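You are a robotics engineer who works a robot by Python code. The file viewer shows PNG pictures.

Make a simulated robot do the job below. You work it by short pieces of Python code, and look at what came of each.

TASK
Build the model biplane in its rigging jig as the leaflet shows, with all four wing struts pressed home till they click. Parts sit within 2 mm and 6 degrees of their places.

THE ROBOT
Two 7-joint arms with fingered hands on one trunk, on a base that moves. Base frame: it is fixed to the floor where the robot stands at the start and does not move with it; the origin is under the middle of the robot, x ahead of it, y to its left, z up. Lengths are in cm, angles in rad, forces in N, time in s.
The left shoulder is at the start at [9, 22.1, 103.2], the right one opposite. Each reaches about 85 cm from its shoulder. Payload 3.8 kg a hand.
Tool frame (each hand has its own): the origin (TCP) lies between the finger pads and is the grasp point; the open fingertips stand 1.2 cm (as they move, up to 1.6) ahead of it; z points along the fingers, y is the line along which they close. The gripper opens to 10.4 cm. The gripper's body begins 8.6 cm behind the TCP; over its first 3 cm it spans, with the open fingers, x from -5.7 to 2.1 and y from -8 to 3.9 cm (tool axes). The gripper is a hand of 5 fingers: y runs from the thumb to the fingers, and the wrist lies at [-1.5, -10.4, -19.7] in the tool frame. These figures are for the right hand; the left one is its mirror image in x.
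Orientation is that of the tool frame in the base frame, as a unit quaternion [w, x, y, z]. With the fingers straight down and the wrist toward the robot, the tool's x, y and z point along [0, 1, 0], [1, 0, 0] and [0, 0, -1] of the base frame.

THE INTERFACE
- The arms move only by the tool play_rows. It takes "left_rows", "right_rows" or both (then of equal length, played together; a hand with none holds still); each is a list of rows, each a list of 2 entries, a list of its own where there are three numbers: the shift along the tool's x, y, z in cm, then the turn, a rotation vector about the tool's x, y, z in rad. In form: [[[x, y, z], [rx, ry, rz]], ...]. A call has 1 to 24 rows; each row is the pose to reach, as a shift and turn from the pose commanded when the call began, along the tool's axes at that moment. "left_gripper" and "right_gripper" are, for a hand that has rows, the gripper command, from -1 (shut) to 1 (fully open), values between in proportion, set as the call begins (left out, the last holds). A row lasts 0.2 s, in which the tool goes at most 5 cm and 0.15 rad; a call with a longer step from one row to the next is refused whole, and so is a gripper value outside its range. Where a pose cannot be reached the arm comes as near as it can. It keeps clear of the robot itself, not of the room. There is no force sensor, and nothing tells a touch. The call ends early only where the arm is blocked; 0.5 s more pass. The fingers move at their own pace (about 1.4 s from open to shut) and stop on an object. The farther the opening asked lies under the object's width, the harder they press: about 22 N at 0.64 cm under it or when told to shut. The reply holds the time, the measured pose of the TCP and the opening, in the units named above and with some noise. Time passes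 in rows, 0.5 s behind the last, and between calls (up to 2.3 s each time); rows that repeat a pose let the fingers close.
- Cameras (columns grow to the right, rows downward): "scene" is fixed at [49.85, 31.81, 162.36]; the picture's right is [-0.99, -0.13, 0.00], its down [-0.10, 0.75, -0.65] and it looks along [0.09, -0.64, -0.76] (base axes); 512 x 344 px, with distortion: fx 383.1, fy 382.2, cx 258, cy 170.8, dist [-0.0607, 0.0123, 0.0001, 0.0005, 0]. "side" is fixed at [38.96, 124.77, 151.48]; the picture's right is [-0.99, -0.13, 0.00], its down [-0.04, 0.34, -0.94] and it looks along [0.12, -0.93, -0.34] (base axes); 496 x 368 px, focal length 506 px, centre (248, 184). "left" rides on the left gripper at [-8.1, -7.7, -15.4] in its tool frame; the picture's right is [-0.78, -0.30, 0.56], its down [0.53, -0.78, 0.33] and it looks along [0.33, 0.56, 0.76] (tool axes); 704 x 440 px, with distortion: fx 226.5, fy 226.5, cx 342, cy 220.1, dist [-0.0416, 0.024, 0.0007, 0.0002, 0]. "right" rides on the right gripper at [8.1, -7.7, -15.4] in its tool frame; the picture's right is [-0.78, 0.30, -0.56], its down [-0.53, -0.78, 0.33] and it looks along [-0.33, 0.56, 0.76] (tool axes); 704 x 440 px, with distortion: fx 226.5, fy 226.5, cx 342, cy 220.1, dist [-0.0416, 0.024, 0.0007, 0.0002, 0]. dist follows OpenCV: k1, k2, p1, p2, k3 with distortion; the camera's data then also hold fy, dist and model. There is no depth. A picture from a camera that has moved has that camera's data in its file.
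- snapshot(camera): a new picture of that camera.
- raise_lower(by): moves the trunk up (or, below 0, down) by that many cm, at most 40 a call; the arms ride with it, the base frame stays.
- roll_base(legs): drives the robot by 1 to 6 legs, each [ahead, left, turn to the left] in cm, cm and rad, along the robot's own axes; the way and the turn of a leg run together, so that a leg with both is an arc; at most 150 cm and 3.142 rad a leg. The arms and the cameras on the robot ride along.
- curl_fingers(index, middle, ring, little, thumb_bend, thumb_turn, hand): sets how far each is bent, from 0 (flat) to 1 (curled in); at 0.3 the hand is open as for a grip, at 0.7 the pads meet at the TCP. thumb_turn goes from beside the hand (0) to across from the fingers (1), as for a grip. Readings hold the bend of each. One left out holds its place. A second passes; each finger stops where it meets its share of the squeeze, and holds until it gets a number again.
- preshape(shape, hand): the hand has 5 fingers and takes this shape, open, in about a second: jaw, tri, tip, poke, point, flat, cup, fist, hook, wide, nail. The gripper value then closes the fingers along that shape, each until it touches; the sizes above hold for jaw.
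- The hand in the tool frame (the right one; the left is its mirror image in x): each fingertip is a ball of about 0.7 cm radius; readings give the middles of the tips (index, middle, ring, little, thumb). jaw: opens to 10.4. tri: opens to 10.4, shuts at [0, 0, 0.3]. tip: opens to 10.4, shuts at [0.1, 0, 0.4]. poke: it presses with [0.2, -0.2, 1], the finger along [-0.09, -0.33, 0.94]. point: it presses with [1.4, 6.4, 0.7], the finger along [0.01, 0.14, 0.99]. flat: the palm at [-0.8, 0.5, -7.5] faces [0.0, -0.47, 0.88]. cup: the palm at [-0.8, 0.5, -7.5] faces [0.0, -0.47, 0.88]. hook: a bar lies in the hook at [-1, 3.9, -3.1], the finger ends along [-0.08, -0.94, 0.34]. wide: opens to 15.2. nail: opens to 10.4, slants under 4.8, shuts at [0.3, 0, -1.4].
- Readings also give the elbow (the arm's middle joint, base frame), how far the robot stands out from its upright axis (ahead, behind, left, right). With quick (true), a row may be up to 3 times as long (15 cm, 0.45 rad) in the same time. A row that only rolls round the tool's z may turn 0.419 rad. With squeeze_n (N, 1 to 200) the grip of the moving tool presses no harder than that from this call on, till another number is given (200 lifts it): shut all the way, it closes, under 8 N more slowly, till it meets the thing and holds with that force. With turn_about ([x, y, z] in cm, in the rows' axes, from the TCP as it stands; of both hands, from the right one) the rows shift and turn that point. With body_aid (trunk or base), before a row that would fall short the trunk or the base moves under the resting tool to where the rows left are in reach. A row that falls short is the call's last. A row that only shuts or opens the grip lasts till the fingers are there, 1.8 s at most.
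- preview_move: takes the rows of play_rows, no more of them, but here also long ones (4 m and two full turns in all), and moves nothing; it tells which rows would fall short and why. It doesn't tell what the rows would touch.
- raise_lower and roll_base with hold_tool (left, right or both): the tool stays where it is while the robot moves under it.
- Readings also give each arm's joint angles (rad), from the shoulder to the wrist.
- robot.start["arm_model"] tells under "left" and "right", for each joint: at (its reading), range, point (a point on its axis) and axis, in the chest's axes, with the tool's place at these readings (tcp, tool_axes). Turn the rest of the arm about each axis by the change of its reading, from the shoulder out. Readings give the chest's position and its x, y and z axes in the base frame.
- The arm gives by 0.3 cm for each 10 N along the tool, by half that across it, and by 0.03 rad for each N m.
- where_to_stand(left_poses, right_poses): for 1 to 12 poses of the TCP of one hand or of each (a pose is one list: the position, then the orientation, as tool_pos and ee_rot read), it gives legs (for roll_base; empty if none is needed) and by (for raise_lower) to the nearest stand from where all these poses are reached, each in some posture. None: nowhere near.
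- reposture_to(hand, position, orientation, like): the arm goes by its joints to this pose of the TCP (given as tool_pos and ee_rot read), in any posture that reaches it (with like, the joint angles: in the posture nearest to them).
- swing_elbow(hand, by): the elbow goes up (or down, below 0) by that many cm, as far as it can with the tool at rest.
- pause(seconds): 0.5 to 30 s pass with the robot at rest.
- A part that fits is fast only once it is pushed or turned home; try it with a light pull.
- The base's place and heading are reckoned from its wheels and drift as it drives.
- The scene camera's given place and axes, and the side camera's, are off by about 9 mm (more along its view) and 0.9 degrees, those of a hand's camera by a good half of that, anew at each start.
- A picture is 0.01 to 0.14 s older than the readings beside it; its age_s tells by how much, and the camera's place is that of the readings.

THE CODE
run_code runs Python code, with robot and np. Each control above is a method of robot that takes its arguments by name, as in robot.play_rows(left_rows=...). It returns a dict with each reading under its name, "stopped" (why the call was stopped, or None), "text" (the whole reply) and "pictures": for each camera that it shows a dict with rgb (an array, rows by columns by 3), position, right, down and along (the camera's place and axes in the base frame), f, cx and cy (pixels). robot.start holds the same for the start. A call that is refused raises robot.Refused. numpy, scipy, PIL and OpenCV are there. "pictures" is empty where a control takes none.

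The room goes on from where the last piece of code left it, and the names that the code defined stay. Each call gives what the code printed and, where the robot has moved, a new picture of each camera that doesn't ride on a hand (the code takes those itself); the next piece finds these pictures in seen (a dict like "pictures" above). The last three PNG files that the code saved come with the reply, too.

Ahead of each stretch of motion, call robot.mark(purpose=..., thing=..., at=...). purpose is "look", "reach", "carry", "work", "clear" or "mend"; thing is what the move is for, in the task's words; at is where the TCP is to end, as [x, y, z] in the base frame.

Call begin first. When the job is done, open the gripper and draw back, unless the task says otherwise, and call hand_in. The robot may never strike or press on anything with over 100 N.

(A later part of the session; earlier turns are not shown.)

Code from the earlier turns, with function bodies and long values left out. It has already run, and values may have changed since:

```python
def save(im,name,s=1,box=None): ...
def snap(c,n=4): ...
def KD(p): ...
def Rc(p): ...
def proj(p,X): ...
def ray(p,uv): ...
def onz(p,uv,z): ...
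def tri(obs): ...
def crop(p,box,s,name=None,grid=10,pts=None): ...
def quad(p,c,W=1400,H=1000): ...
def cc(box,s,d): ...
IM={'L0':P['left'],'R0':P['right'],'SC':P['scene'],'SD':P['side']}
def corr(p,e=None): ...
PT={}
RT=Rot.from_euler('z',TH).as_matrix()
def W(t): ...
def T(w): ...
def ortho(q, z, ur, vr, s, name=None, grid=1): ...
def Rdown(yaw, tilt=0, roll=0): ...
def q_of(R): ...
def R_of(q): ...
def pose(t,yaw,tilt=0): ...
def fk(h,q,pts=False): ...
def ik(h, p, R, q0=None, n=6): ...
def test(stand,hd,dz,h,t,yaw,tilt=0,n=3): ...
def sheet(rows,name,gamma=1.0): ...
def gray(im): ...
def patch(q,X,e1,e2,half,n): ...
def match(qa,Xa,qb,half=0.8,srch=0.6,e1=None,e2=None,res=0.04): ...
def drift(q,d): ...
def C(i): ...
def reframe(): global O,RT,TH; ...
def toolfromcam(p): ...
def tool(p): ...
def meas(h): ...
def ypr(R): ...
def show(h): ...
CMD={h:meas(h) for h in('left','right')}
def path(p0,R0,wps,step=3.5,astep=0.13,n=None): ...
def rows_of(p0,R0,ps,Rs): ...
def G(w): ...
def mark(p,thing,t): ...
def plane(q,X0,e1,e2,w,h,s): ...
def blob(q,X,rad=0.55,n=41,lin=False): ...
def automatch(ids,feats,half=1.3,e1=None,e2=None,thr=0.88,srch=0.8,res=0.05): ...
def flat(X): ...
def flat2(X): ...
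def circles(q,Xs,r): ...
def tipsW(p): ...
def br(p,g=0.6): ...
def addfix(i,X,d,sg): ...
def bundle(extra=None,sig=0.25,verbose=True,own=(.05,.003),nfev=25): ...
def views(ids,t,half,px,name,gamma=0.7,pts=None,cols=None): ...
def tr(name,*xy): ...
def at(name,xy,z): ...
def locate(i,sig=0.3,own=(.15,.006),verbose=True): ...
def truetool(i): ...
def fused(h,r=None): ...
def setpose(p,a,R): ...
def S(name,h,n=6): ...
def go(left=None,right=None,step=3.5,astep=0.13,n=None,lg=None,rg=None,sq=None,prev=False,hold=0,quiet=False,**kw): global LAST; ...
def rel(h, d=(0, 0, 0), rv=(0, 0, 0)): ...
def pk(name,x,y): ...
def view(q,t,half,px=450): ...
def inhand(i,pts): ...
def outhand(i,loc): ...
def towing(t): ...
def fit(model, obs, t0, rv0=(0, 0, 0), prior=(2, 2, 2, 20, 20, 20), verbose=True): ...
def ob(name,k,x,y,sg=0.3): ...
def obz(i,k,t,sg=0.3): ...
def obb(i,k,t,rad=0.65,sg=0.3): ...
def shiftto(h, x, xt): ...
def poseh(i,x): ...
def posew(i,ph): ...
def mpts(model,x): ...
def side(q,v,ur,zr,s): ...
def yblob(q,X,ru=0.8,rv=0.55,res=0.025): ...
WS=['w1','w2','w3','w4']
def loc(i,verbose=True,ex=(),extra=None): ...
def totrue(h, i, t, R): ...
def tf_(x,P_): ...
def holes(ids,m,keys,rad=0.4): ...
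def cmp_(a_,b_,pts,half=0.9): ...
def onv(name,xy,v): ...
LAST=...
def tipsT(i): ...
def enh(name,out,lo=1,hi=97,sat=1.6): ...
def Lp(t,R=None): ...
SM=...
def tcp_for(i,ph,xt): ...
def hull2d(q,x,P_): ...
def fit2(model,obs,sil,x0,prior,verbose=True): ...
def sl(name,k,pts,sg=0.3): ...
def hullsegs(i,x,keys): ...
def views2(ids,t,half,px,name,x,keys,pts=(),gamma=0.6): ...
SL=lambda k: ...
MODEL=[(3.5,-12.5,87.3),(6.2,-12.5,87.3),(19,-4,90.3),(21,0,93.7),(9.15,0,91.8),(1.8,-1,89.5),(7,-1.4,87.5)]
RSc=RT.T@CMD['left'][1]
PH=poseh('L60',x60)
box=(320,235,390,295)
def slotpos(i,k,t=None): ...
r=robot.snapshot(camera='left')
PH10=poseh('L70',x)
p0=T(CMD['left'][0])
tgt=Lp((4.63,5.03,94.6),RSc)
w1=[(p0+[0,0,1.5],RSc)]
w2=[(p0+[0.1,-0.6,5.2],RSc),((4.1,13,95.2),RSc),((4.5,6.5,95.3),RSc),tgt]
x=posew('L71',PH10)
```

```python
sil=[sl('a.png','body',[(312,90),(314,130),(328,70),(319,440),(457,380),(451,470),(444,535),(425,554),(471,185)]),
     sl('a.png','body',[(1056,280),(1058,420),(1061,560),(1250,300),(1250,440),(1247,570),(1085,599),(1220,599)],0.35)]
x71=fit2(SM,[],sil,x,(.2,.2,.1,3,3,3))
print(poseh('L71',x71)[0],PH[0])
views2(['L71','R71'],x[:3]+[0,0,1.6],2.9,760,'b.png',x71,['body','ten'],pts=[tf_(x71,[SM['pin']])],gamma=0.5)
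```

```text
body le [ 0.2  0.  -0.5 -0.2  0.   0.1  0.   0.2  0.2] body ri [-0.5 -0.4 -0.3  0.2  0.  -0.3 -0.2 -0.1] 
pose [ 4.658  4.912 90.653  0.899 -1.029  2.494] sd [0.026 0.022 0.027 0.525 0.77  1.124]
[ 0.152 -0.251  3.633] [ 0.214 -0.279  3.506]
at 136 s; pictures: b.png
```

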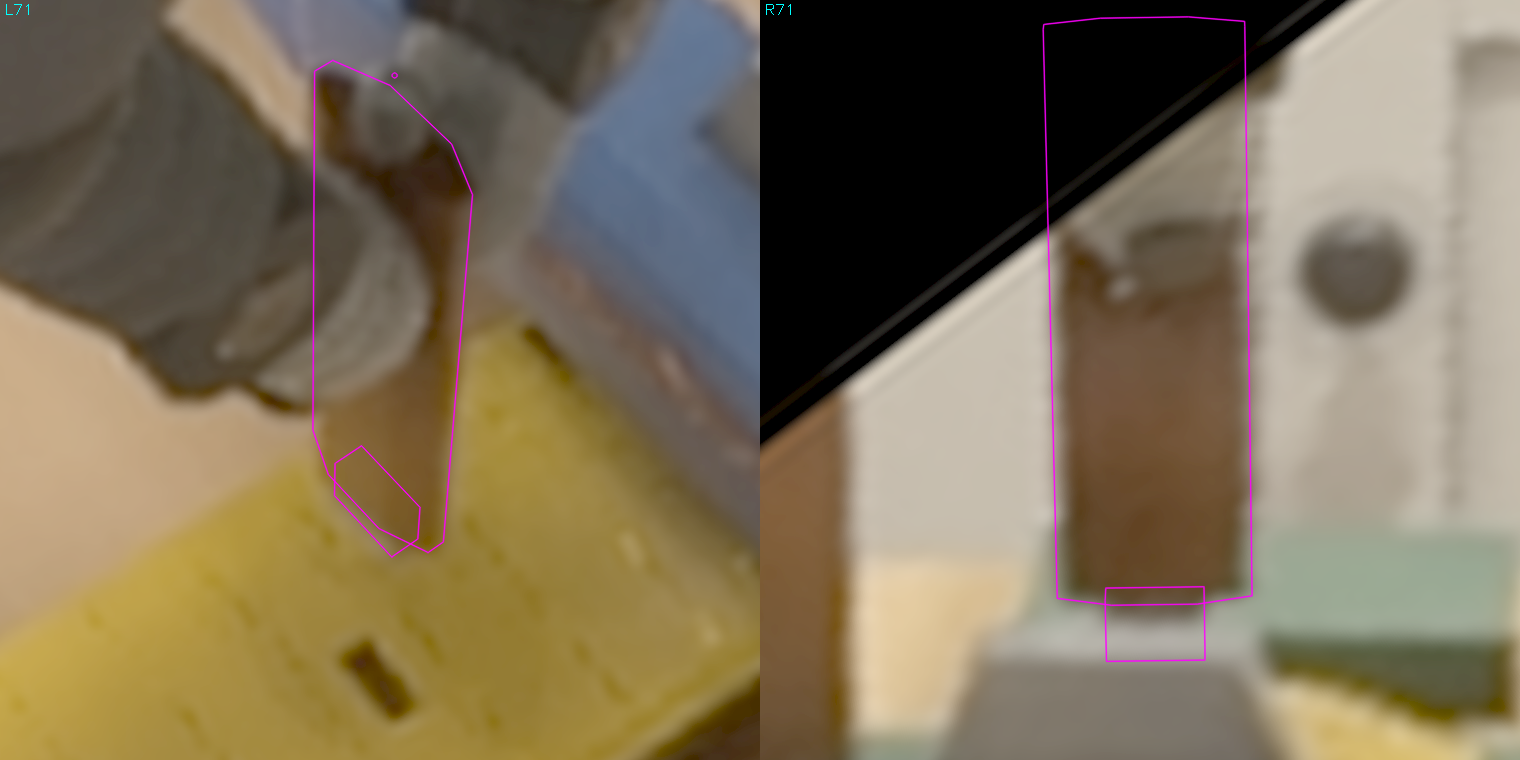

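```python
print(LAST['left_fingertips'][0],LAST['left_fingertips'][4])
PT0=dict(PT)
PT['w1']=W((4.505,10.465,87.47));PT['w2']=W((4.582,4.972,87.47))
loc('L71',ex=['w3','w4'])
x71=posew('L71',(np.array([0.14,-0.255,3.62]),poseh('L71',x71)[1]));PH=poseh('L71',x71);print(x71)
xt=[4.585,4.96,88.3,0.2,-0.3,1.4]
wp=shiftto('left',x71,xt);print(wp[0]-T(CMD['left'][0]))
go(left=[wp],n=4)
S('L72','left');S('R72','right')
loc('L72',ex=['w4','w2','w3']);loc('R72',ex=WS)
x=posew('L72',PH);print(x)
views2(['L72','R72'],x[:3]+[0,0,0.5],2.5,700,'a.png',x,['body','ten'],pts=[SL('w2')],gamma=0.5)
views(['L72'],x[:3]+[0,0,0.5],2.5,700,'b.png',gamma=0.5)
```

```text
[-0.2, 0.73, 0.3] [-0.08, -0.69, -0.01]
L71 n 6 rms 0.07 {} own [-0.016  0.033 -0.042  0.001  0.001 -0.002] tool [ 4.612  4.995 94.297] [-77.239  -5.249  -2.034] minus given [0.035 0.058 0.038]
    ['n0', 'w1', 'w2']
[ 4.64   4.922 90.666  0.899 -1.029  2.494]
[-0.003  0.088 -2.366]
left T [ 4.466  5.175 92.025] ypr [-78.14  -6.15  -3.02] err [-0.04   0.087 -0.209] [-0.33  0.05 -0.14] w 0.73 q [ 1.62  0.9  -1.09  2.01  1.82 -1.19 -0.28]
L72 n 7 rms 0.14 {} own [-0.014  0.038  0.017  0.001  0.001 -0.001] tool [ 4.524  5.214 92.009] [-78.124  -6.113  -2.924] minus given [ 0.057  0.039 -0.016]
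    ['n0', 'w1']
R72 n 20 rms 0.10 {} own [-0.034  0.048  0.03  -0.     0.001 -0.001] tool [ 15.133 -25.772  88.469] [89.936  0.116 -0.377] minus given [-0.003 -0.034 -0.066]
    ['u1', 'u2']
[ 4.507  5.076 88.38  -0.128 -0.334  1.526]
at 137 s; pictures: scene, side, a.png, b.png
```

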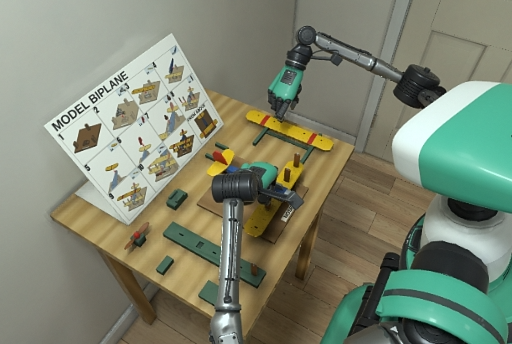

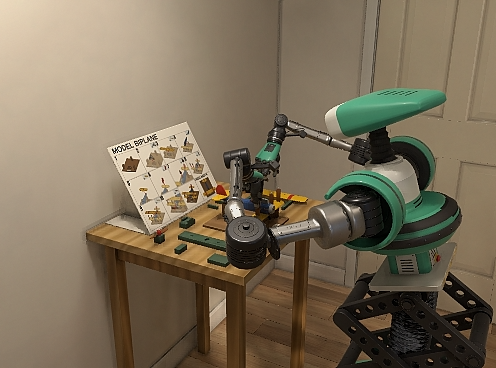

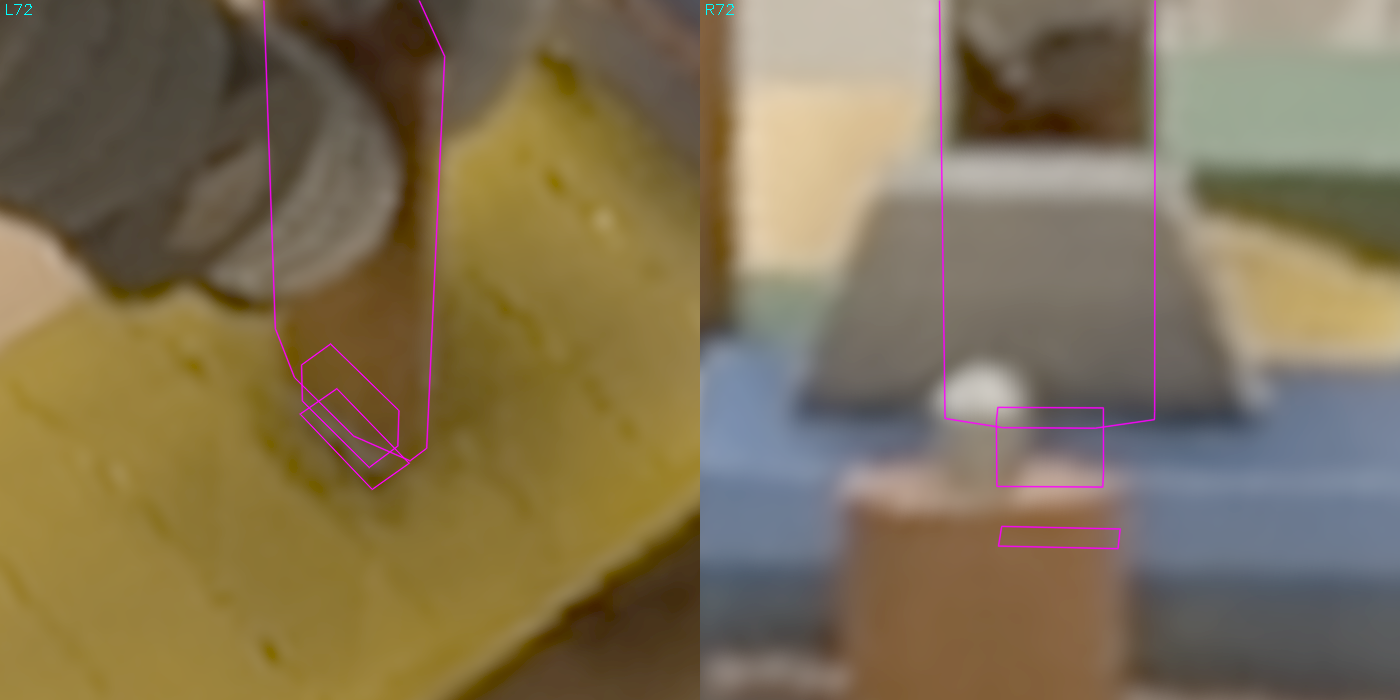

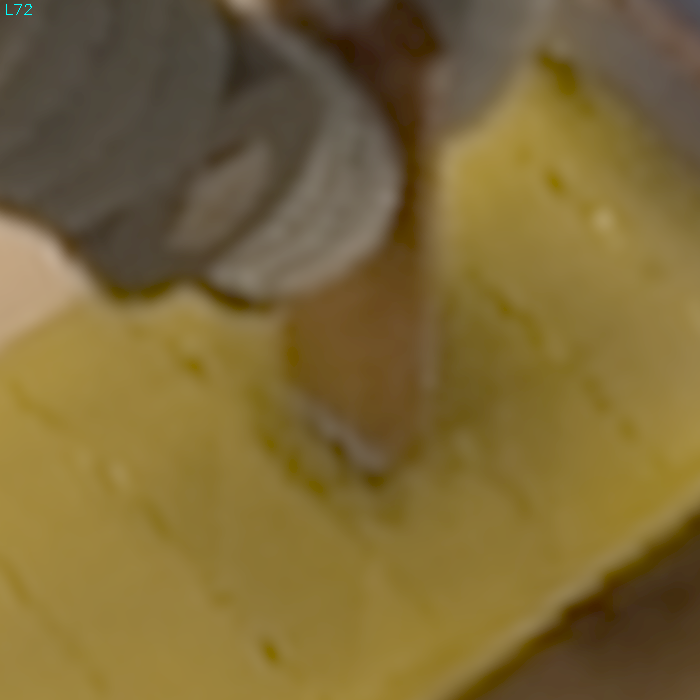

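```python
go(left=[rel('left',(0.07,-0.105,-0.33))],n=1)
S('L73','left');S('R73','right')
loc('L73',ex=['w4','w2','w3']);loc('R73',ex=WS)
x=posew('L73',PH);print(x)
views2(['L73','R73'],x[:3]+[0,0,0.5],2.5,600,'a.png',x,['body','ten'],pts=[SL('w2')],gamma=0.5)
save((255*(np.hstack([crop(IM[k],box,7,grid=0) for k in ('L62','L72','L73')])/255.)**0.5),'b.png')
```

```text
left T [ 4.676  4.967 91.789] ypr [-78.12  -6.11  -2.97] err [ 0.099 -0.016 -0.115] [-0.27  0.02 -0.12] w 0.73 q [ 1.62  0.9  -1.09  2.    1.81 -1.18 -0.28]
L73 n 7 rms 0.13 {} own [ 0.034  0.025 -0.012  0.     0.001 -0.001] tool [ 4.671  4.998 91.78 ] [-78.146  -6.111  -2.886] minus given [-0.005  0.031 -0.01 ]
    ['n0', 'w1']
R73 n 19 rms 0.10 {} own [-0.04   0.051  0.061  0.     0.001 -0.001] tool [ 15.147 -25.777  88.419] [89.924  0.112 -0.36 ] minus given [ 0.004 -0.023 -0.096]
    ['u1', 'u2']
[ 4.657  4.86  88.151 -0.119 -0.371  1.507]
at 137 s; pictures: scene, side, a.png, b.png
```

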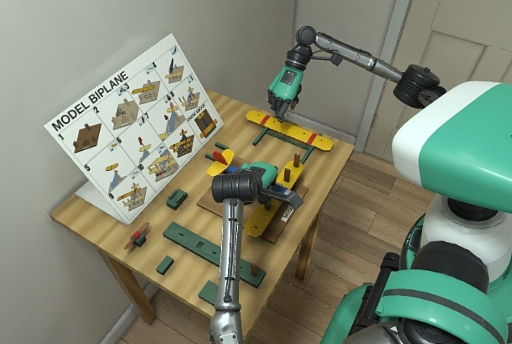

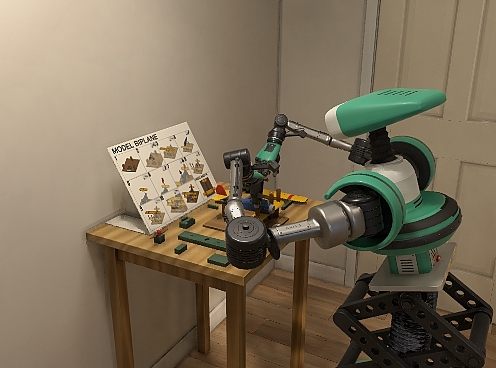

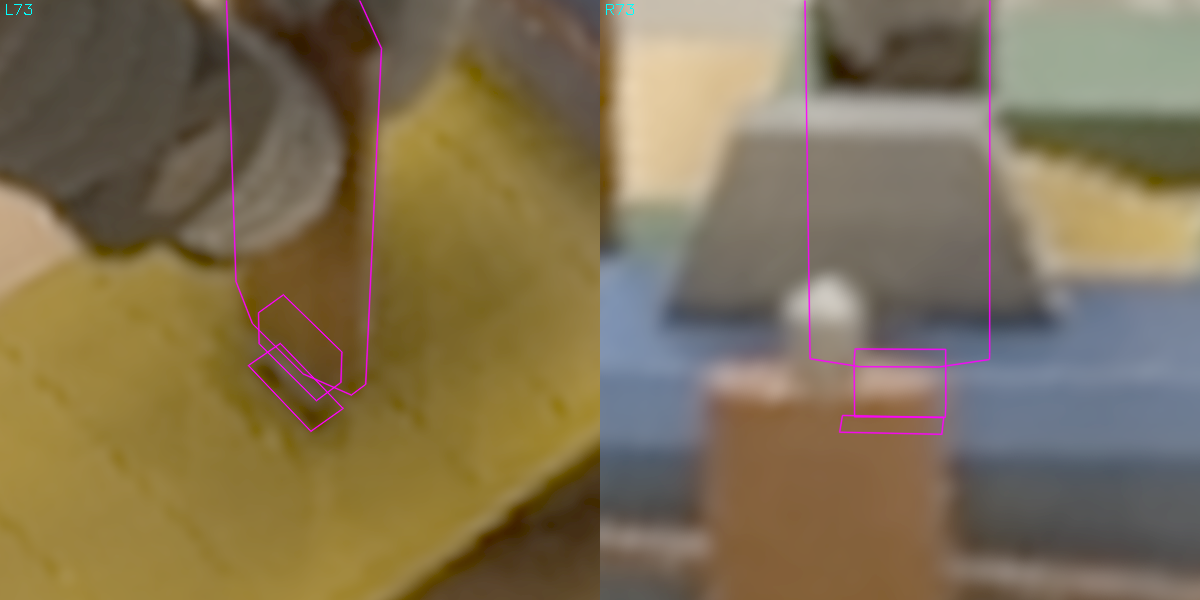

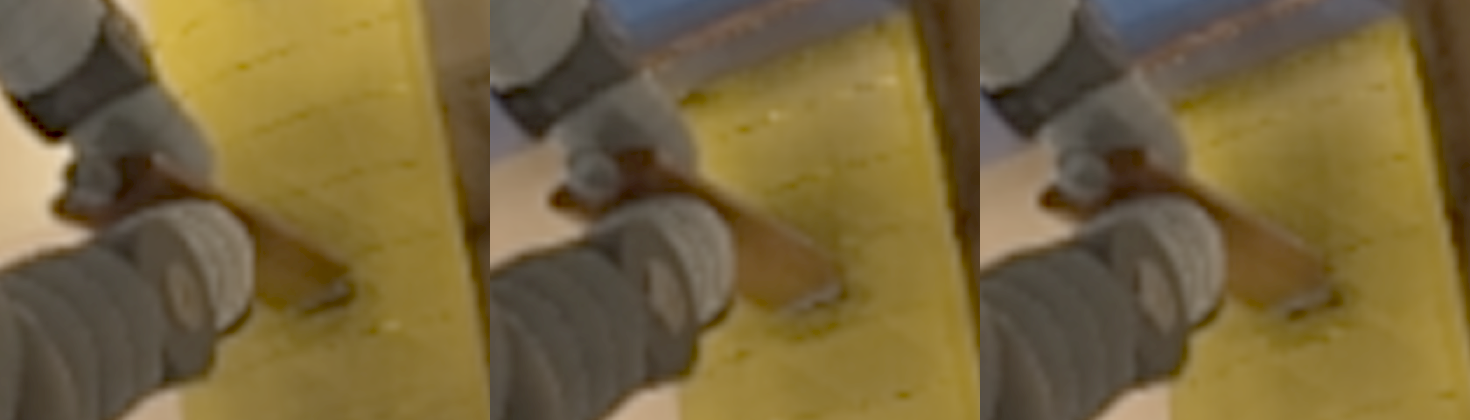

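```python
go(left=[rel('left',(-0.05,0.08,-0.14))],n=1)
S('L74','left')
loc('L74',ex=['w4','w2','w3'])
x=posew('L74',PH);print(x)
save((255*(np.hstack([crop(IM[k],box,7,grid=0) for k in ('L62','L73','L74')])/255.)**0.5),'b.png')
```

```text
left T [ 4.588  5.102 91.682] ypr [-78.11  -6.09  -2.93] err [ 0.062  0.038 -0.083] [-0.25 -0.02 -0.11] w 0.73 q [ 1.62  0.9  -1.09  2.01  1.81 -1.18 -0.28]
L74 n 7 rms 0.13 {} own [ 0.065  0.012 -0.011  0.     0.001 -0.001] tool [ 4.551  5.123 91.659] [-78.124  -6.098  -2.861] minus given [-0.038  0.021 -0.023]
    ['n0', 'w1']
[ 4.538  4.986 88.03  -0.102 -0.392  1.531]
at 138 s; pictures: scene, side, b.png
```

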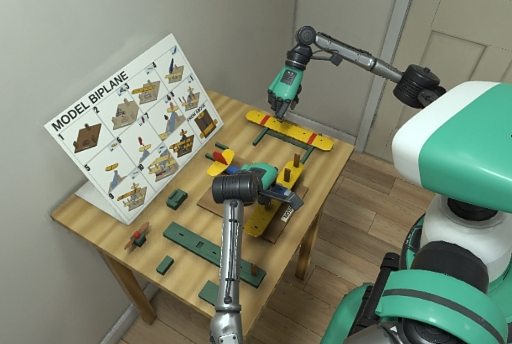

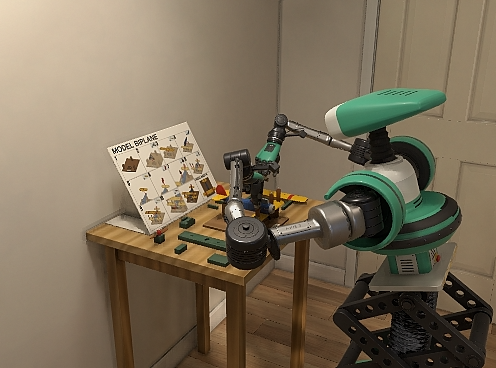

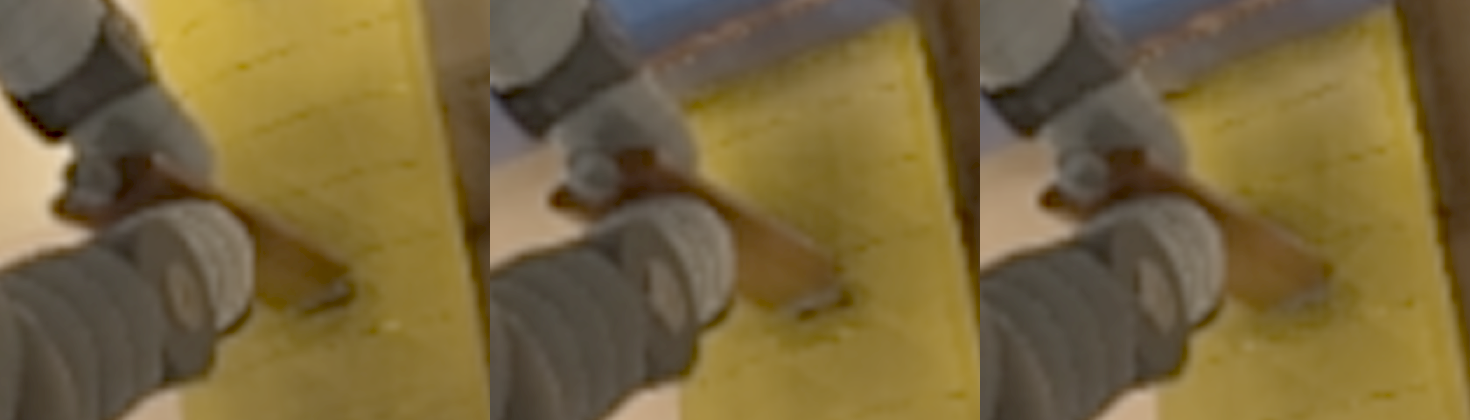

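```python
mark('work','wing strut',(4.6,5.1,90.8))
go(left=[rel('left',(0.03,-0.015,-0.36))],n=2)
S('L75','left');S('R75','right')
loc('L75',ex=WS);loc('R75',ex=WS)
x=posew('L75',PH);print(x,slotpos('L75','w1'))
LP=[(3.2,3,87.4),(6.5,2,87.4),(1.8,1,89.5),(3.5,12.5,87.3),(6.2,12.5,87.3),(4.7,0,91.9)]
cmp_('L74','L75',LP);cmp_('R73','R75',MODEL)
save((255*(np.hstack([crop(IM[k],box,7,grid=0) for k in ('L63','L74','L75')])/255.)**0.5),'b.png')
```

```text
left T [ 4.642  5.078 91.368] ypr [-78.14  -6.06  -2.92] err [ 0.085  0.029 -0.037] [-0.22 -0.02 -0.14] w 0.73 q [ 1.61  0.9  -1.1   2.01  1.8  -1.18 -0.28]
L75 n 7 rms 0.07 {} own [ 0.013  0.029 -0.028  0.     0.001 -0.001] tool [ 4.642  5.122 91.374] [-78.175  -6.05   -2.856] minus given [0.    0.044 0.006]
    ['n0', 'n1']
R75 n 19 rms 0.11 {} own [-0.034  0.056  0.056 -0.     0.001 -0.001] tool [ 15.142 -25.775  88.434] [89.937  0.105 -0.361] minus given [ 0.007 -0.025 -0.089]
    ['u1', 'u2']
[ 4.628  4.988 87.745 -0.054 -0.388  1.481] [ 4.566 10.482 87.47 ]
L74 L75 (3.2, 3, 87.4) [0.018 0.273] 0.98
L74 L75 (6.5, 2, 87.4) [-0.028  0.078] 0.98
L74 L75 (1.8, 1, 89.5) [0.023 0.022] 1.0
L74 L75 (3.5, 12.5, 87.3) [0.036 0.014] 0.99
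L74 L75 (6.2, 12.5, 87.3) [0.037 0.025] 1.0
L74 L75 (4.7, 0, 91.9) [-0.01   0.004] 0.99
R73 R75 (3.5, -12.5, 87.3) [0.002 0.011] 1.0
R73 R75 (6.2, -12.5, 87.3) [-0.006  0.006] 1.0
R73 R75 (19, -4, 90.3) [-0.006 -0.012] 1.0
R73 R75 (21, 0, 93.7) [0.007 0.02 ] 1.0
R73 R75 (9.15, 0, 91.8) [-0.001  0.013] 1.0
R73 R75 (1.8, -1, 89.5) [-0.005  0.001] 1.0
R73 R75 (7, -1.4, 87.5) [-0.001 -0.002] 0.99
at 139 s; pictures: scene, side, b.png
```

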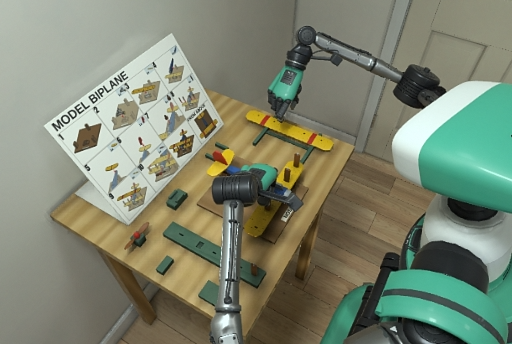

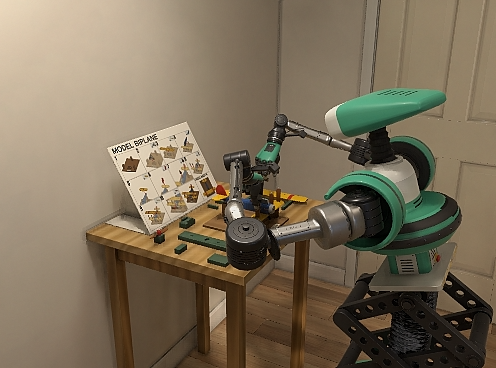

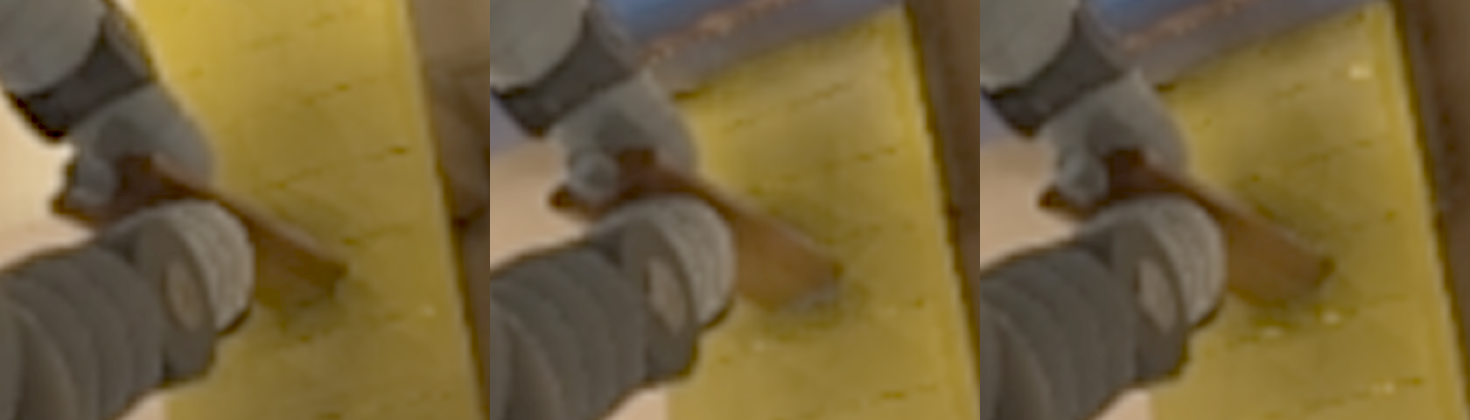

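```python
go(left=[rel('left',(0.0,0.0,-0.63))],n=3)
S('L76','left');S('R76','right')
loc('L76',ex=WS);loc('R76',ex=WS)
x=posew('L76',PH);print(x,slotpos('L76','w1'))
cmp_('L74','L76',LP[2:]);cmp_('R73','R76',MODEL)
save((255*(np.hstack([crop(IM[k],box,7,grid=0) for k in ('L64','L75','L76')])/255.)**0.5),'b.png')
```

```text
left T [ 4.618  5.004 91.014] ypr [-78.15  -6.32  -2.78] err [ 0.062 -0.044  0.24 ] [-0.44 -0.21 -0.12] w 0.75 q [ 1.6   0.9  -1.1   2.01  1.8  -1.17 -0.29]
L76 n 7 rms 0.07 {} own [-0.     0.048 -0.054  0.001  0.002 -0.001] tool [ 4.646  5.086 91.046] [-78.131  -6.314  -2.666] minus given [0.027 0.082 0.031]
    ['n0', 'n1']
R76 n 19 rms 0.12 {} own [-0.018  0.03   0.041 -0.001  0.001 -0.001] tool [ 15.059 -25.767  88.44 ] [89.917  0.12  -0.419] minus given [-0.005  0.001 -0.058]
    ['u1', 'u2']
[ 4.647  4.938 87.417 -0.276 -0.624  1.546] [ 4.577 10.467 87.47 ]
L74 L76 (1.8, 1, 89.5) [0.003 0.045] 0.99
L74 L76 (3.5, 12.5, 87.3) [0.014 0.   ] 0.99
L74 L76 (6.2, 12.5, 87.3) [0.027 0.004] 0.99
L74 L76 (4.7, 0, 91.9) [-0.08   0.029] 0.98
R73 R76 (3.5, -12.5, 87.3) [-0.    -0.006] 1.0
R73 R76 (6.2, -12.5, 87.3) [-0.006 -0.014] 1.0
R73 R76 (19, -4, 90.3) [-0.027 -0.024] 0.99
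R73 R76 (21, 0, 93.7) [-0.003  0.001] 1.0
R73 R76 (9.15, 0, 91.8) [-0.01  -0.063] 1.0
R73 R76 (1.8, -1, 89.5) [ 0.006 -0.044] 0.99
R73 R76 (7, -1.4, 87.5) [-0.022 -0.032] 0.98
at 140 s; pictures: scene, side, b.png
```

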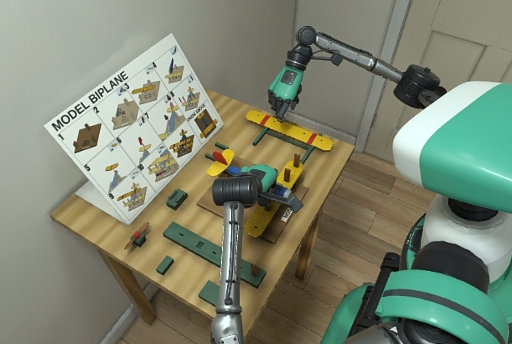

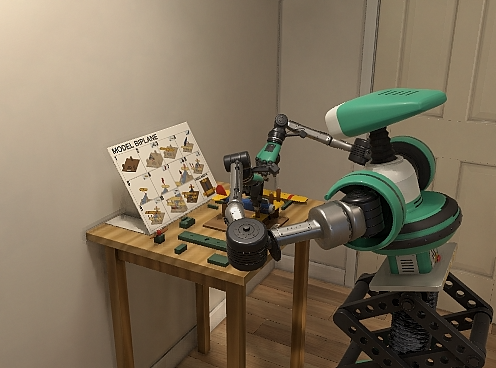

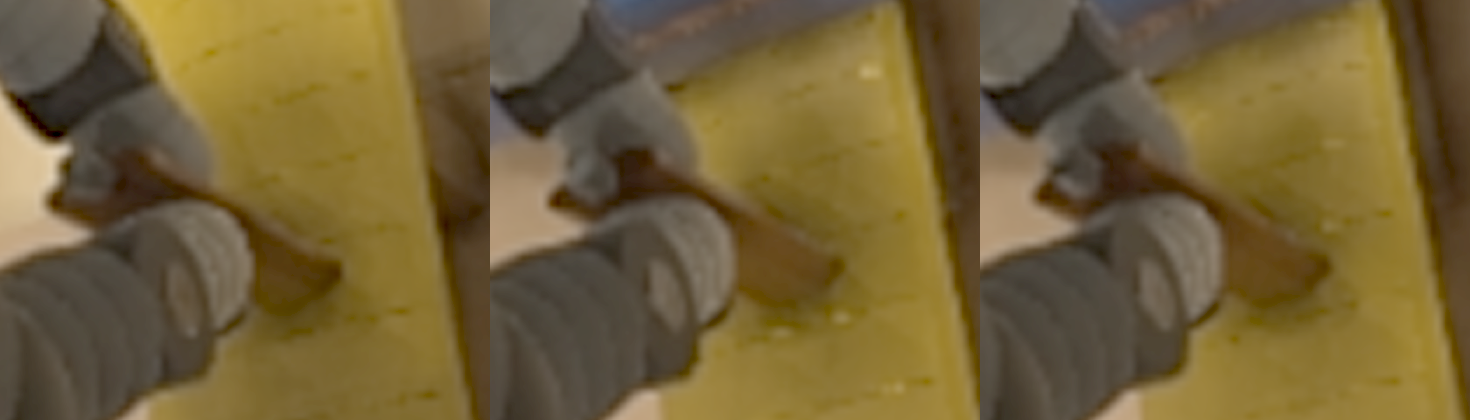

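```python
go(left=[rel('left',(0.04,0.0,0.72))],n=3)
S('L77','left');S('R77','right')
loc('L77',ex=WS);loc('R77',ex=WS)
x=posew('L77',PH);print(x,slotpos('L77','w1'))
cmp_('L74','L77',LP[2:]);cmp_('R73','R77',MODEL)
save((255*(np.hstack([crop(IM[k],box,7,grid=0) for k in ('L75','L76','L77')])/255.)**0.5),'b.png')
```

```text
left T [ 4.645  5.077 91.183] ypr [-78.17  -6.11  -2.89] err [ 0.048  0.029 -0.311] [-0.26 -0.06 -0.16] w 0.69 q [ 1.61  0.9  -1.09  2.01  1.8  -1.18 -0.29]
L77 n 8 rms 0.09 {} own [-0.019  0.043 -0.016  0.001  0.001 -0.001] tool [ 4.682  5.13  91.189] [-78.17   -6.087  -2.845] minus given [0.037 0.053 0.006]
    ['n0', 'n1', 'u1']
R77 n 20 rms 0.12 {} own [-0.043  0.065  0.009 -0.001 -0.    -0.   ] tool [ 15.141 -25.771  88.465] [89.931  0.121 -0.395] minus given [-0.002 -0.032 -0.043]
    ['u1', 'u2']
[ 4.67   4.994 87.56  -0.088 -0.406  1.488] [ 4.676 10.508 87.47 ]
L74 L77 (1.8, 1, 89.5) [0.024 0.057] 1.0
L74 L77 (3.5, 12.5, 87.3) [0.106 0.043] 0.99
L74 L77 (6.2, 12.5, 87.3) [0.128 0.046] 0.99
L74 L77 (4.7, 0, 91.9) [-0.02   0.028] 0.99
R73 R77 (3.5, -12.5, 87.3) [0.006 0.03 ] 1.0
R73 R77 (6.2, -12.5, 87.3) [-0.003  0.016] 1.0
R73 R77 (19, -4, 90.3) [ 0.005 -0.035] 0.99
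R73 R77 (21, 0, 93.7) [ 0.01  -0.031] 1.0
R73 R77 (9.15, 0, 91.8) [0.019 0.044] 0.99
R73 R77 (1.8, -1, 89.5) [0.    0.038] 1.0
R73 R77 (7, -1.4, 87.5) [0.025 0.043] 0.99
at 141 s; pictures: scene, side, b.png
```

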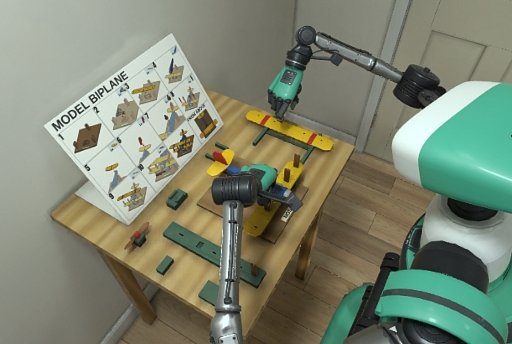

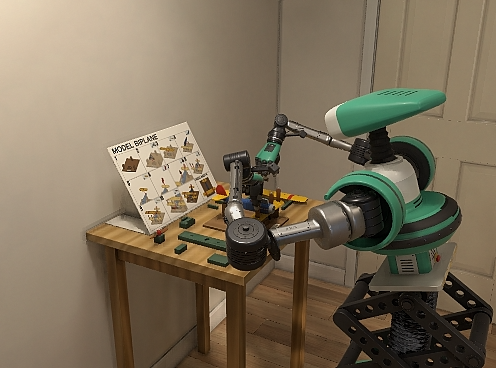

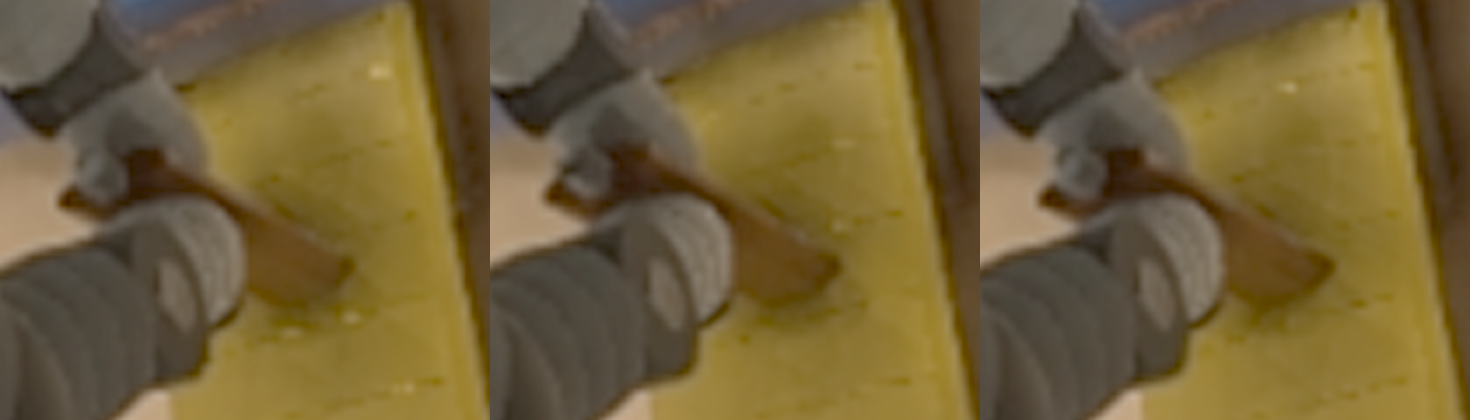

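```python
go(left=[rel('left',(0.02,0.0,0.15))],n=1)
S('L78','left');S('R78','right')
loc('L78',ex=WS);loc('R78',ex=WS)
x=posew('L78',PH);print(x,slotpos('L78','w1'))
cmp_('L74','L78',LP[2:]);cmp_('R73','R78',MODEL)
save((255*(np.hstack([crop(IM[k],box,7,grid=0) for k in ('L75','L77','L78')])/255.)**0.5),'b.png')
```

```text
left T [ 4.692  5.078 91.368] ypr [-78.15  -6.11  -2.9 ] err [ 0.076  0.029 -0.276] [-0.26 -0.06 -0.14] w 0.68 q [ 1.61  0.9  -1.09  2.01  1.8  -1.18 -0.28]
L78 n 7 rms 0.06 {} own [-0.003  0.037 -0.007  0.     0.    -0.001] tool [ 4.715  5.118 91.361] [-78.172  -6.089  -2.848] minus given [ 0.022  0.041 -0.008]
    ['n0', 'n1']
R78 n 20 rms 0.12 {} own [-0.049  0.07   0.017 -0.002 -0.    -0.   ] tool [ 15.143 -25.777  88.452] [89.925  0.115 -0.387] minus given [-0.002 -0.032 -0.053]
    ['u1', 'u2']
[ 4.702  4.982 87.732 -0.09  -0.404  1.485] [ 4.804 10.512 87.47 ]
L74 L78 (1.8, 1, 89.5) [ 0.097 -0.031] 1.0
L74 L78 (3.5, 12.5, 87.3) [0.23  0.082] 0.99
L74 L78 (6.2, 12.5, 87.3) [0.27  0.072] 0.99
L74 L78 (4.7, 0, 91.9) [ 0.059 -0.096] 0.98
R73 R78 (3.5, -12.5, 87.3) [0.012 0.029] 1.0
R73 R78 (6.2, -12.5, 87.3) [-0.005 -0.004] 1.0
R73 R78 (19, -4, 90.3) [-0.006 -0.106] 0.98
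R73 R78 (21, 0, 93.7) [ 0.025 -0.133] 1.0
R73 R78 (9.15, 0, 91.8) [0.057 0.162] 1.0
R73 R78 (1.8, -1, 89.5) [0.021 0.077] 0.99
R73 R78 (7, -1.4, 87.5) [0.047 0.219] 0.99
at 141 s; pictures: scene, side, b.png
```

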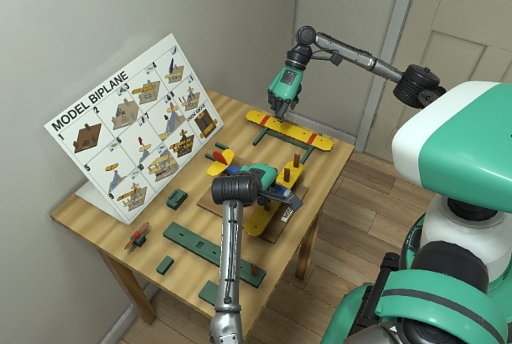

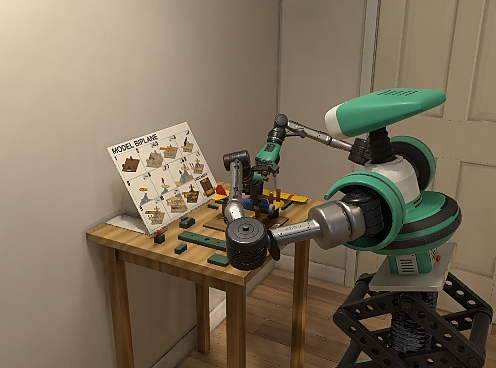

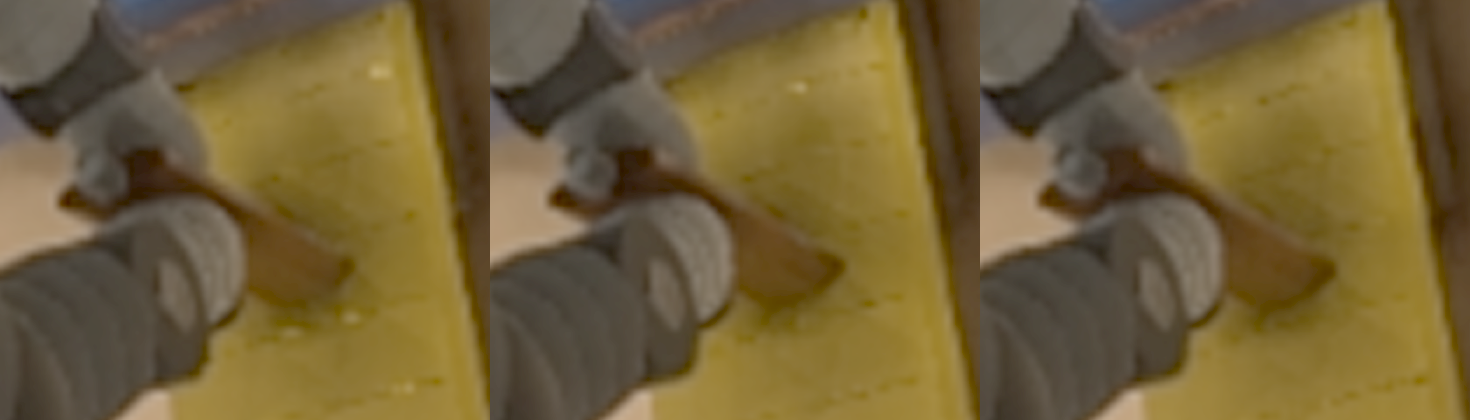

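```python
go(left=[rel('left',(0.0,0.0,-0.31))],n=1)
S('L79','left');S('R79','right')
loc('L79',ex=WS);loc('R79',ex=WS)
x=posew('L79',PH);print(x,slotpos('L79','w1'))
cmp_('L74','L79',LP[2:]);cmp_('R73','R79',MODEL)
```

```text
left T [ 4.728  5.081 91.181] ypr [-78.13  -6.15  -2.92] err [ 0.111  0.033 -0.154] [-0.31 -0.04 -0.12] w 0.65 q [ 1.61  0.9  -1.09  2.01  1.8  -1.18 -0.29]
L79 n 7 rms 0.07 {} own [-0.011  0.021 -0.003  0.     0.    -0.001] tool [ 4.754  5.101 91.185] [-78.185  -6.129  -2.844] minus given [0.026 0.02  0.004]
    ['n0', 'n1']
R79 n 19 rms 0.08 {} own [-0.026  0.056 -0.017 -0.001 -0.001 -0.   ] tool [ 15.14  -25.779  88.447] [89.921  0.136 -0.386] minus given [ 0.006 -0.043 -0.011]
    ['u1', 'u2']
[ 4.742  4.963 87.556 -0.129 -0.414  1.473] [ 4.708 10.46  87.47 ]
L74 L79 (1.8, 1, 89.5) [0.055 0.049] 0.99
L74 L79 (3.5, 12.5, 87.3) [ 0.132 -0.011] 0.99
L74 L79 (6.2, 12.5, 87.3) [0.16  0.002] 0.99
L74 L79 (4.7, 0, 91.9) [0.025 0.007] 0.99
R73 R79 (3.5, -12.5, 87.3) [ 0.057 -0.001] 1.0
R73 R79 (6.2, -12.5, 87.3) [ 0.044 -0.02 ] 1.0
R73 R79 (19, -4, 90.3) [ 0.012 -0.062] 0.99
R73 R79 (21, 0, 93.7) [ 0.06  -0.005] 1.0
R73 R79 (9.15, 0, 91.8) [ 0.047 -0.023] 0.99
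R73 R79 (1.8, -1, 89.5) [ 0.046 -0.033] 1.0
R73 R79 (7, -1.4, 87.5) [ 0.064 -0.029] 0.98
at 142 s; pictures: scene, side
```

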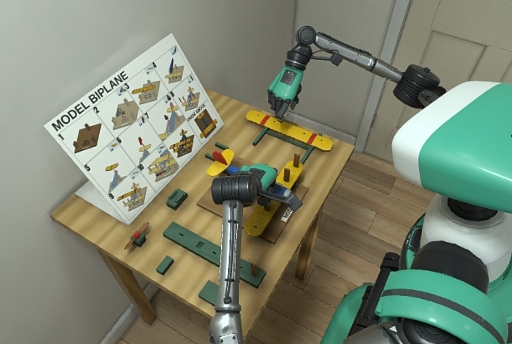

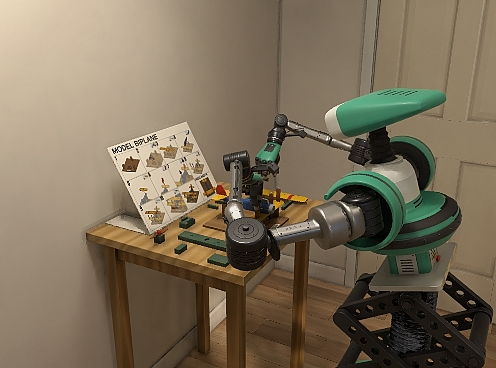

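```python
p0=T(CMD['left'][0]); Rn=RT.T@CMD['left'][1]
tg=np.array([-0.02,19.0,87.18])
wps=[(p0+[0,0,3.5],Rn),((3.2,10,95.2),RSc),((0.3,17.6,93.5),RSc),((tg[0],tg[1],90.6),RSc),((tg[0],tg[1],88.6),RSc),(tg,RSc)]
if go(left=wps,prev=True,n=12):
    mark('clear','wing strut',p0+[0,0,3.5])
    go(left=[rel('left')],n=1,lg=G(2.4))
    mark('reach','wing strut',(0.03,19.05,87.05))
    go(left=wps,n=12)
S('L80','left');S('R80','right');S('SC80','scene')
loc('L80',ex=WS);loc('R80',ex=WS)
print(tipsT('L80')[[0,4]],tipsT('L80')[[0,4]].mean(0),slotpos('L80','w1',(4.68,10.48,87.47)))
cmp_('R56','R80',MODEL+[(4.7,-10.48,92.3)])
x=np.array([0.03,19.03,83.53,0,0,0])
views2(['L80'],(0,19,86),3.2,600,'a.png',x,['body'],pts=[x[:3]+[0,0,5.08]])
views(['L80','R80'],(4.7,0,89),9,750,'b.png',0.6,pts=[SL('w1')]+[(4.73,v,92.55) for v in (-10.48,-4.99,4.99)])
```

```text
12 every row is in reach
left T [ 4.7    5.072 91.187] ypr [-78.16  -6.15  -2.91] err [ 0.084  0.023 -0.147] [-0.31 -0.05 -0.15] w 2.34 q [ 1.61  0.9  -1.09  2.01  1.8  -1.18 -0.29]
left T [ 0.074 18.946 86.827] ypr [-77.17  -5.42  -2.15] err [ 0.094 -0.054 -0.353] [-0.14  0.09 -0.18] w 2.38 q [ 1.36  1.44 -0.99  2.19  2.05 -1.1  -0.68]
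L80 n 15 rms 0.09 {} own [ 0.03   0.067 -0.046  0.001  0.002 -0.001] tool [ 0.085 19.042 86.83 ] [-77.135  -5.428  -2.046] minus given [0.011 0.095 0.003]
    ['n0']
R80 n 20 rms 0.15 {} own [-0.021  0.036  0.046 -0.002  0.    -0.001] tool [ 15.138 -25.762  88.435] [89.932  0.11  -0.386] minus given [ 0.003  0.016 -0.055]
    ['u1', 'u2']
[[ 0.46  17.162 86.642]
 [-0.33  20.987 86.298]] [ 0.065 19.074 86.47 ] None
R56 R80 (3.5, -12.5, 87.3) [ 0.207 -0.046] 0.99
R56 R80 (6.2, -12.5, 87.3) [ 0.22  -0.019] 1.0
R56 R80 (19, -4, 90.3) [ 0.024 -0.068] 0.99
R56 R80 (21, 0, 93.7) [0.072 0.03 ] 1.0
R56 R80 (9.15, 0, 91.8) [0.071 0.063] 0.95
R56 R80 (7, -1.4, 87.5) [ 0.122 -0.007] 0.99
R56 R80 (4.7, -10.48, 92.3) [ 0.208 -0.038] 0.92
at 146 s; pictures: scene, side, a.png, b.png
```

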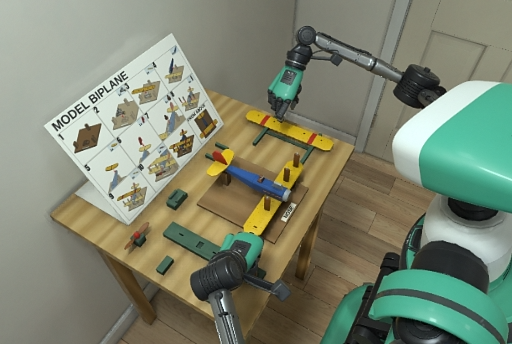

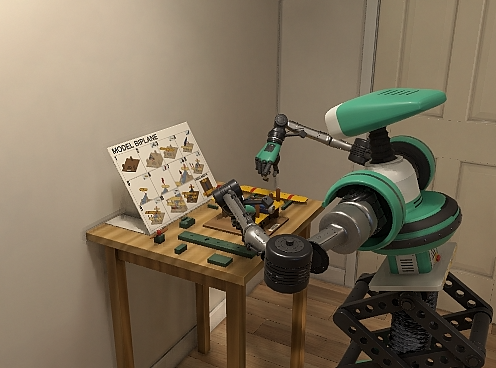

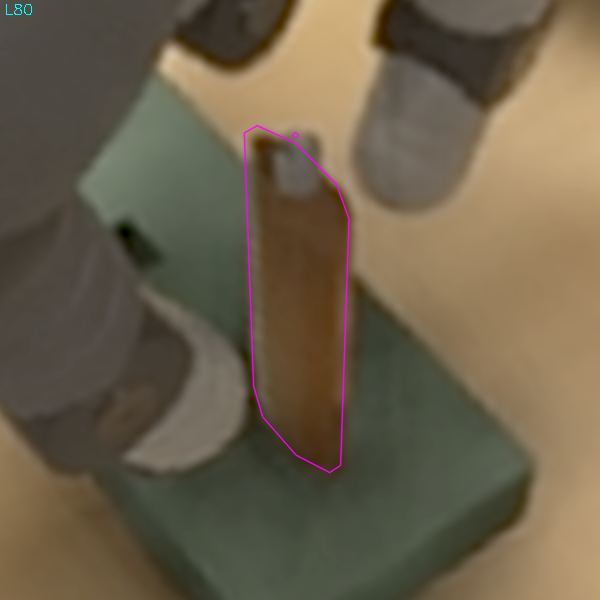

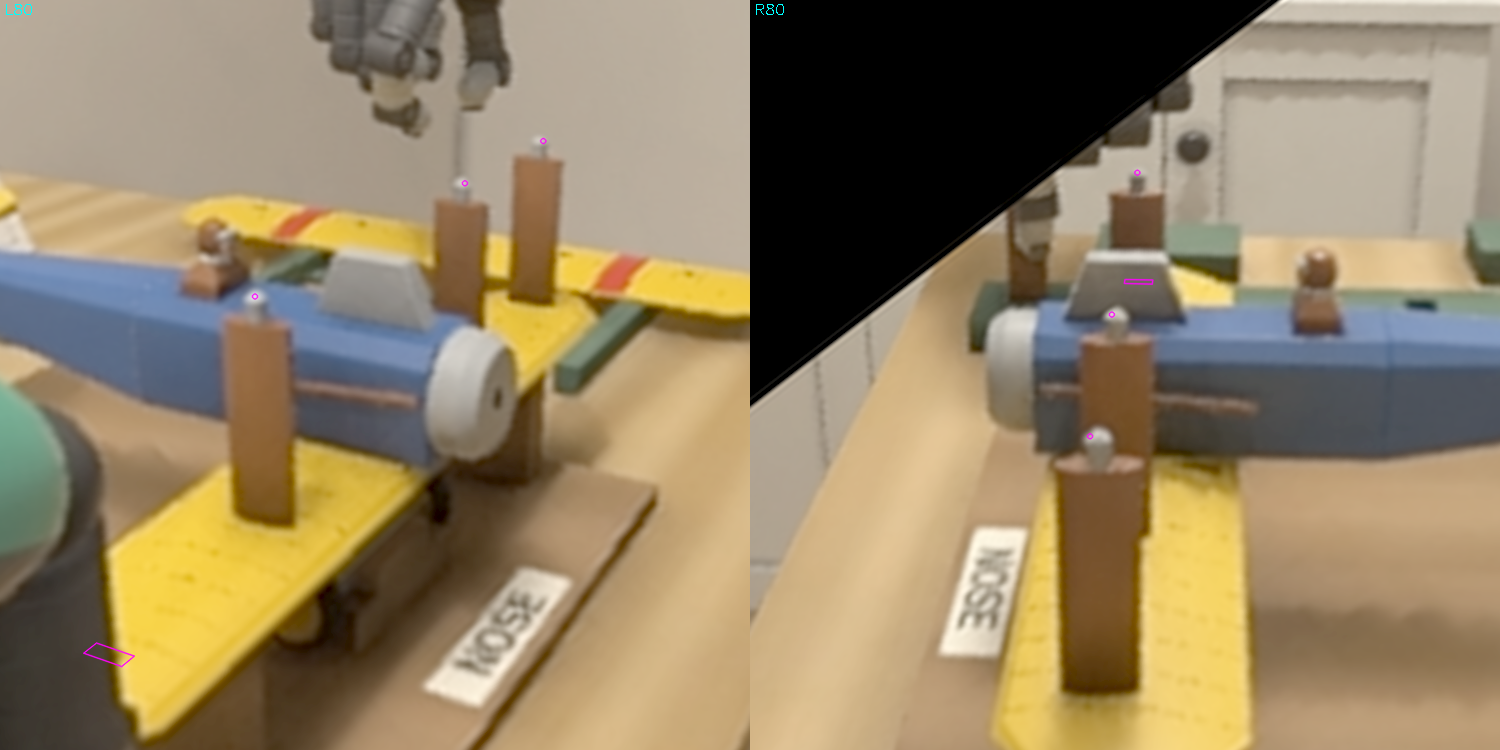

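```python
go(left=[rel('left',(-0.05,-0.02,0.05))],n=2,lg=-1,sq=10)
S('L81','left');loc('L81',ex=WS)
print(tipsT('L81')[[0,4]],tipsT('L81')[[0,4]].mean(0), LAST['left_fingertips'])
views2(['L80','L81'],(0,19,86),3.2,600,'a.png',x,['body'],pts=[x[:3]+[0,0,5.08]])
save((255*(np.hstack([crop(IM[k],box,7,grid=0) for k in ('L59','L70','L81')])/255.)**0.5),'b.png')
```

```text
left T [ 0.076 19.027 86.987] ypr [-77.21  -5.46  -2.06] err [ 0.146  0.047 -0.243] [-0.15 -0.01 -0.22] w 0.02 q [ 1.36  1.44 -0.98  2.19  2.05 -1.1  -0.69]
L81 n 14 rms 0.07 {} own [ 0.02   0.065 -0.018  0.001  0.001  0.001] tool [ 0.09  19.101 86.968] [-77.153  -5.474  -2.028] minus given [ 0.013  0.074 -0.02 ]
    ['n0']
[[-0.111 18.722 86.727]
 [-0.184 19.978 86.561]] [-0.147 19.35  86.644] [[-0.27, 0.3, 0.28], [0.86, -0.24, -5.37], [2.57, -0.69, -6.12], [3.53, -0.87, -6.72], [-0.06, -0.95, 0.32]]
at 148 s; pictures: scene, side, a.png, b.png
```

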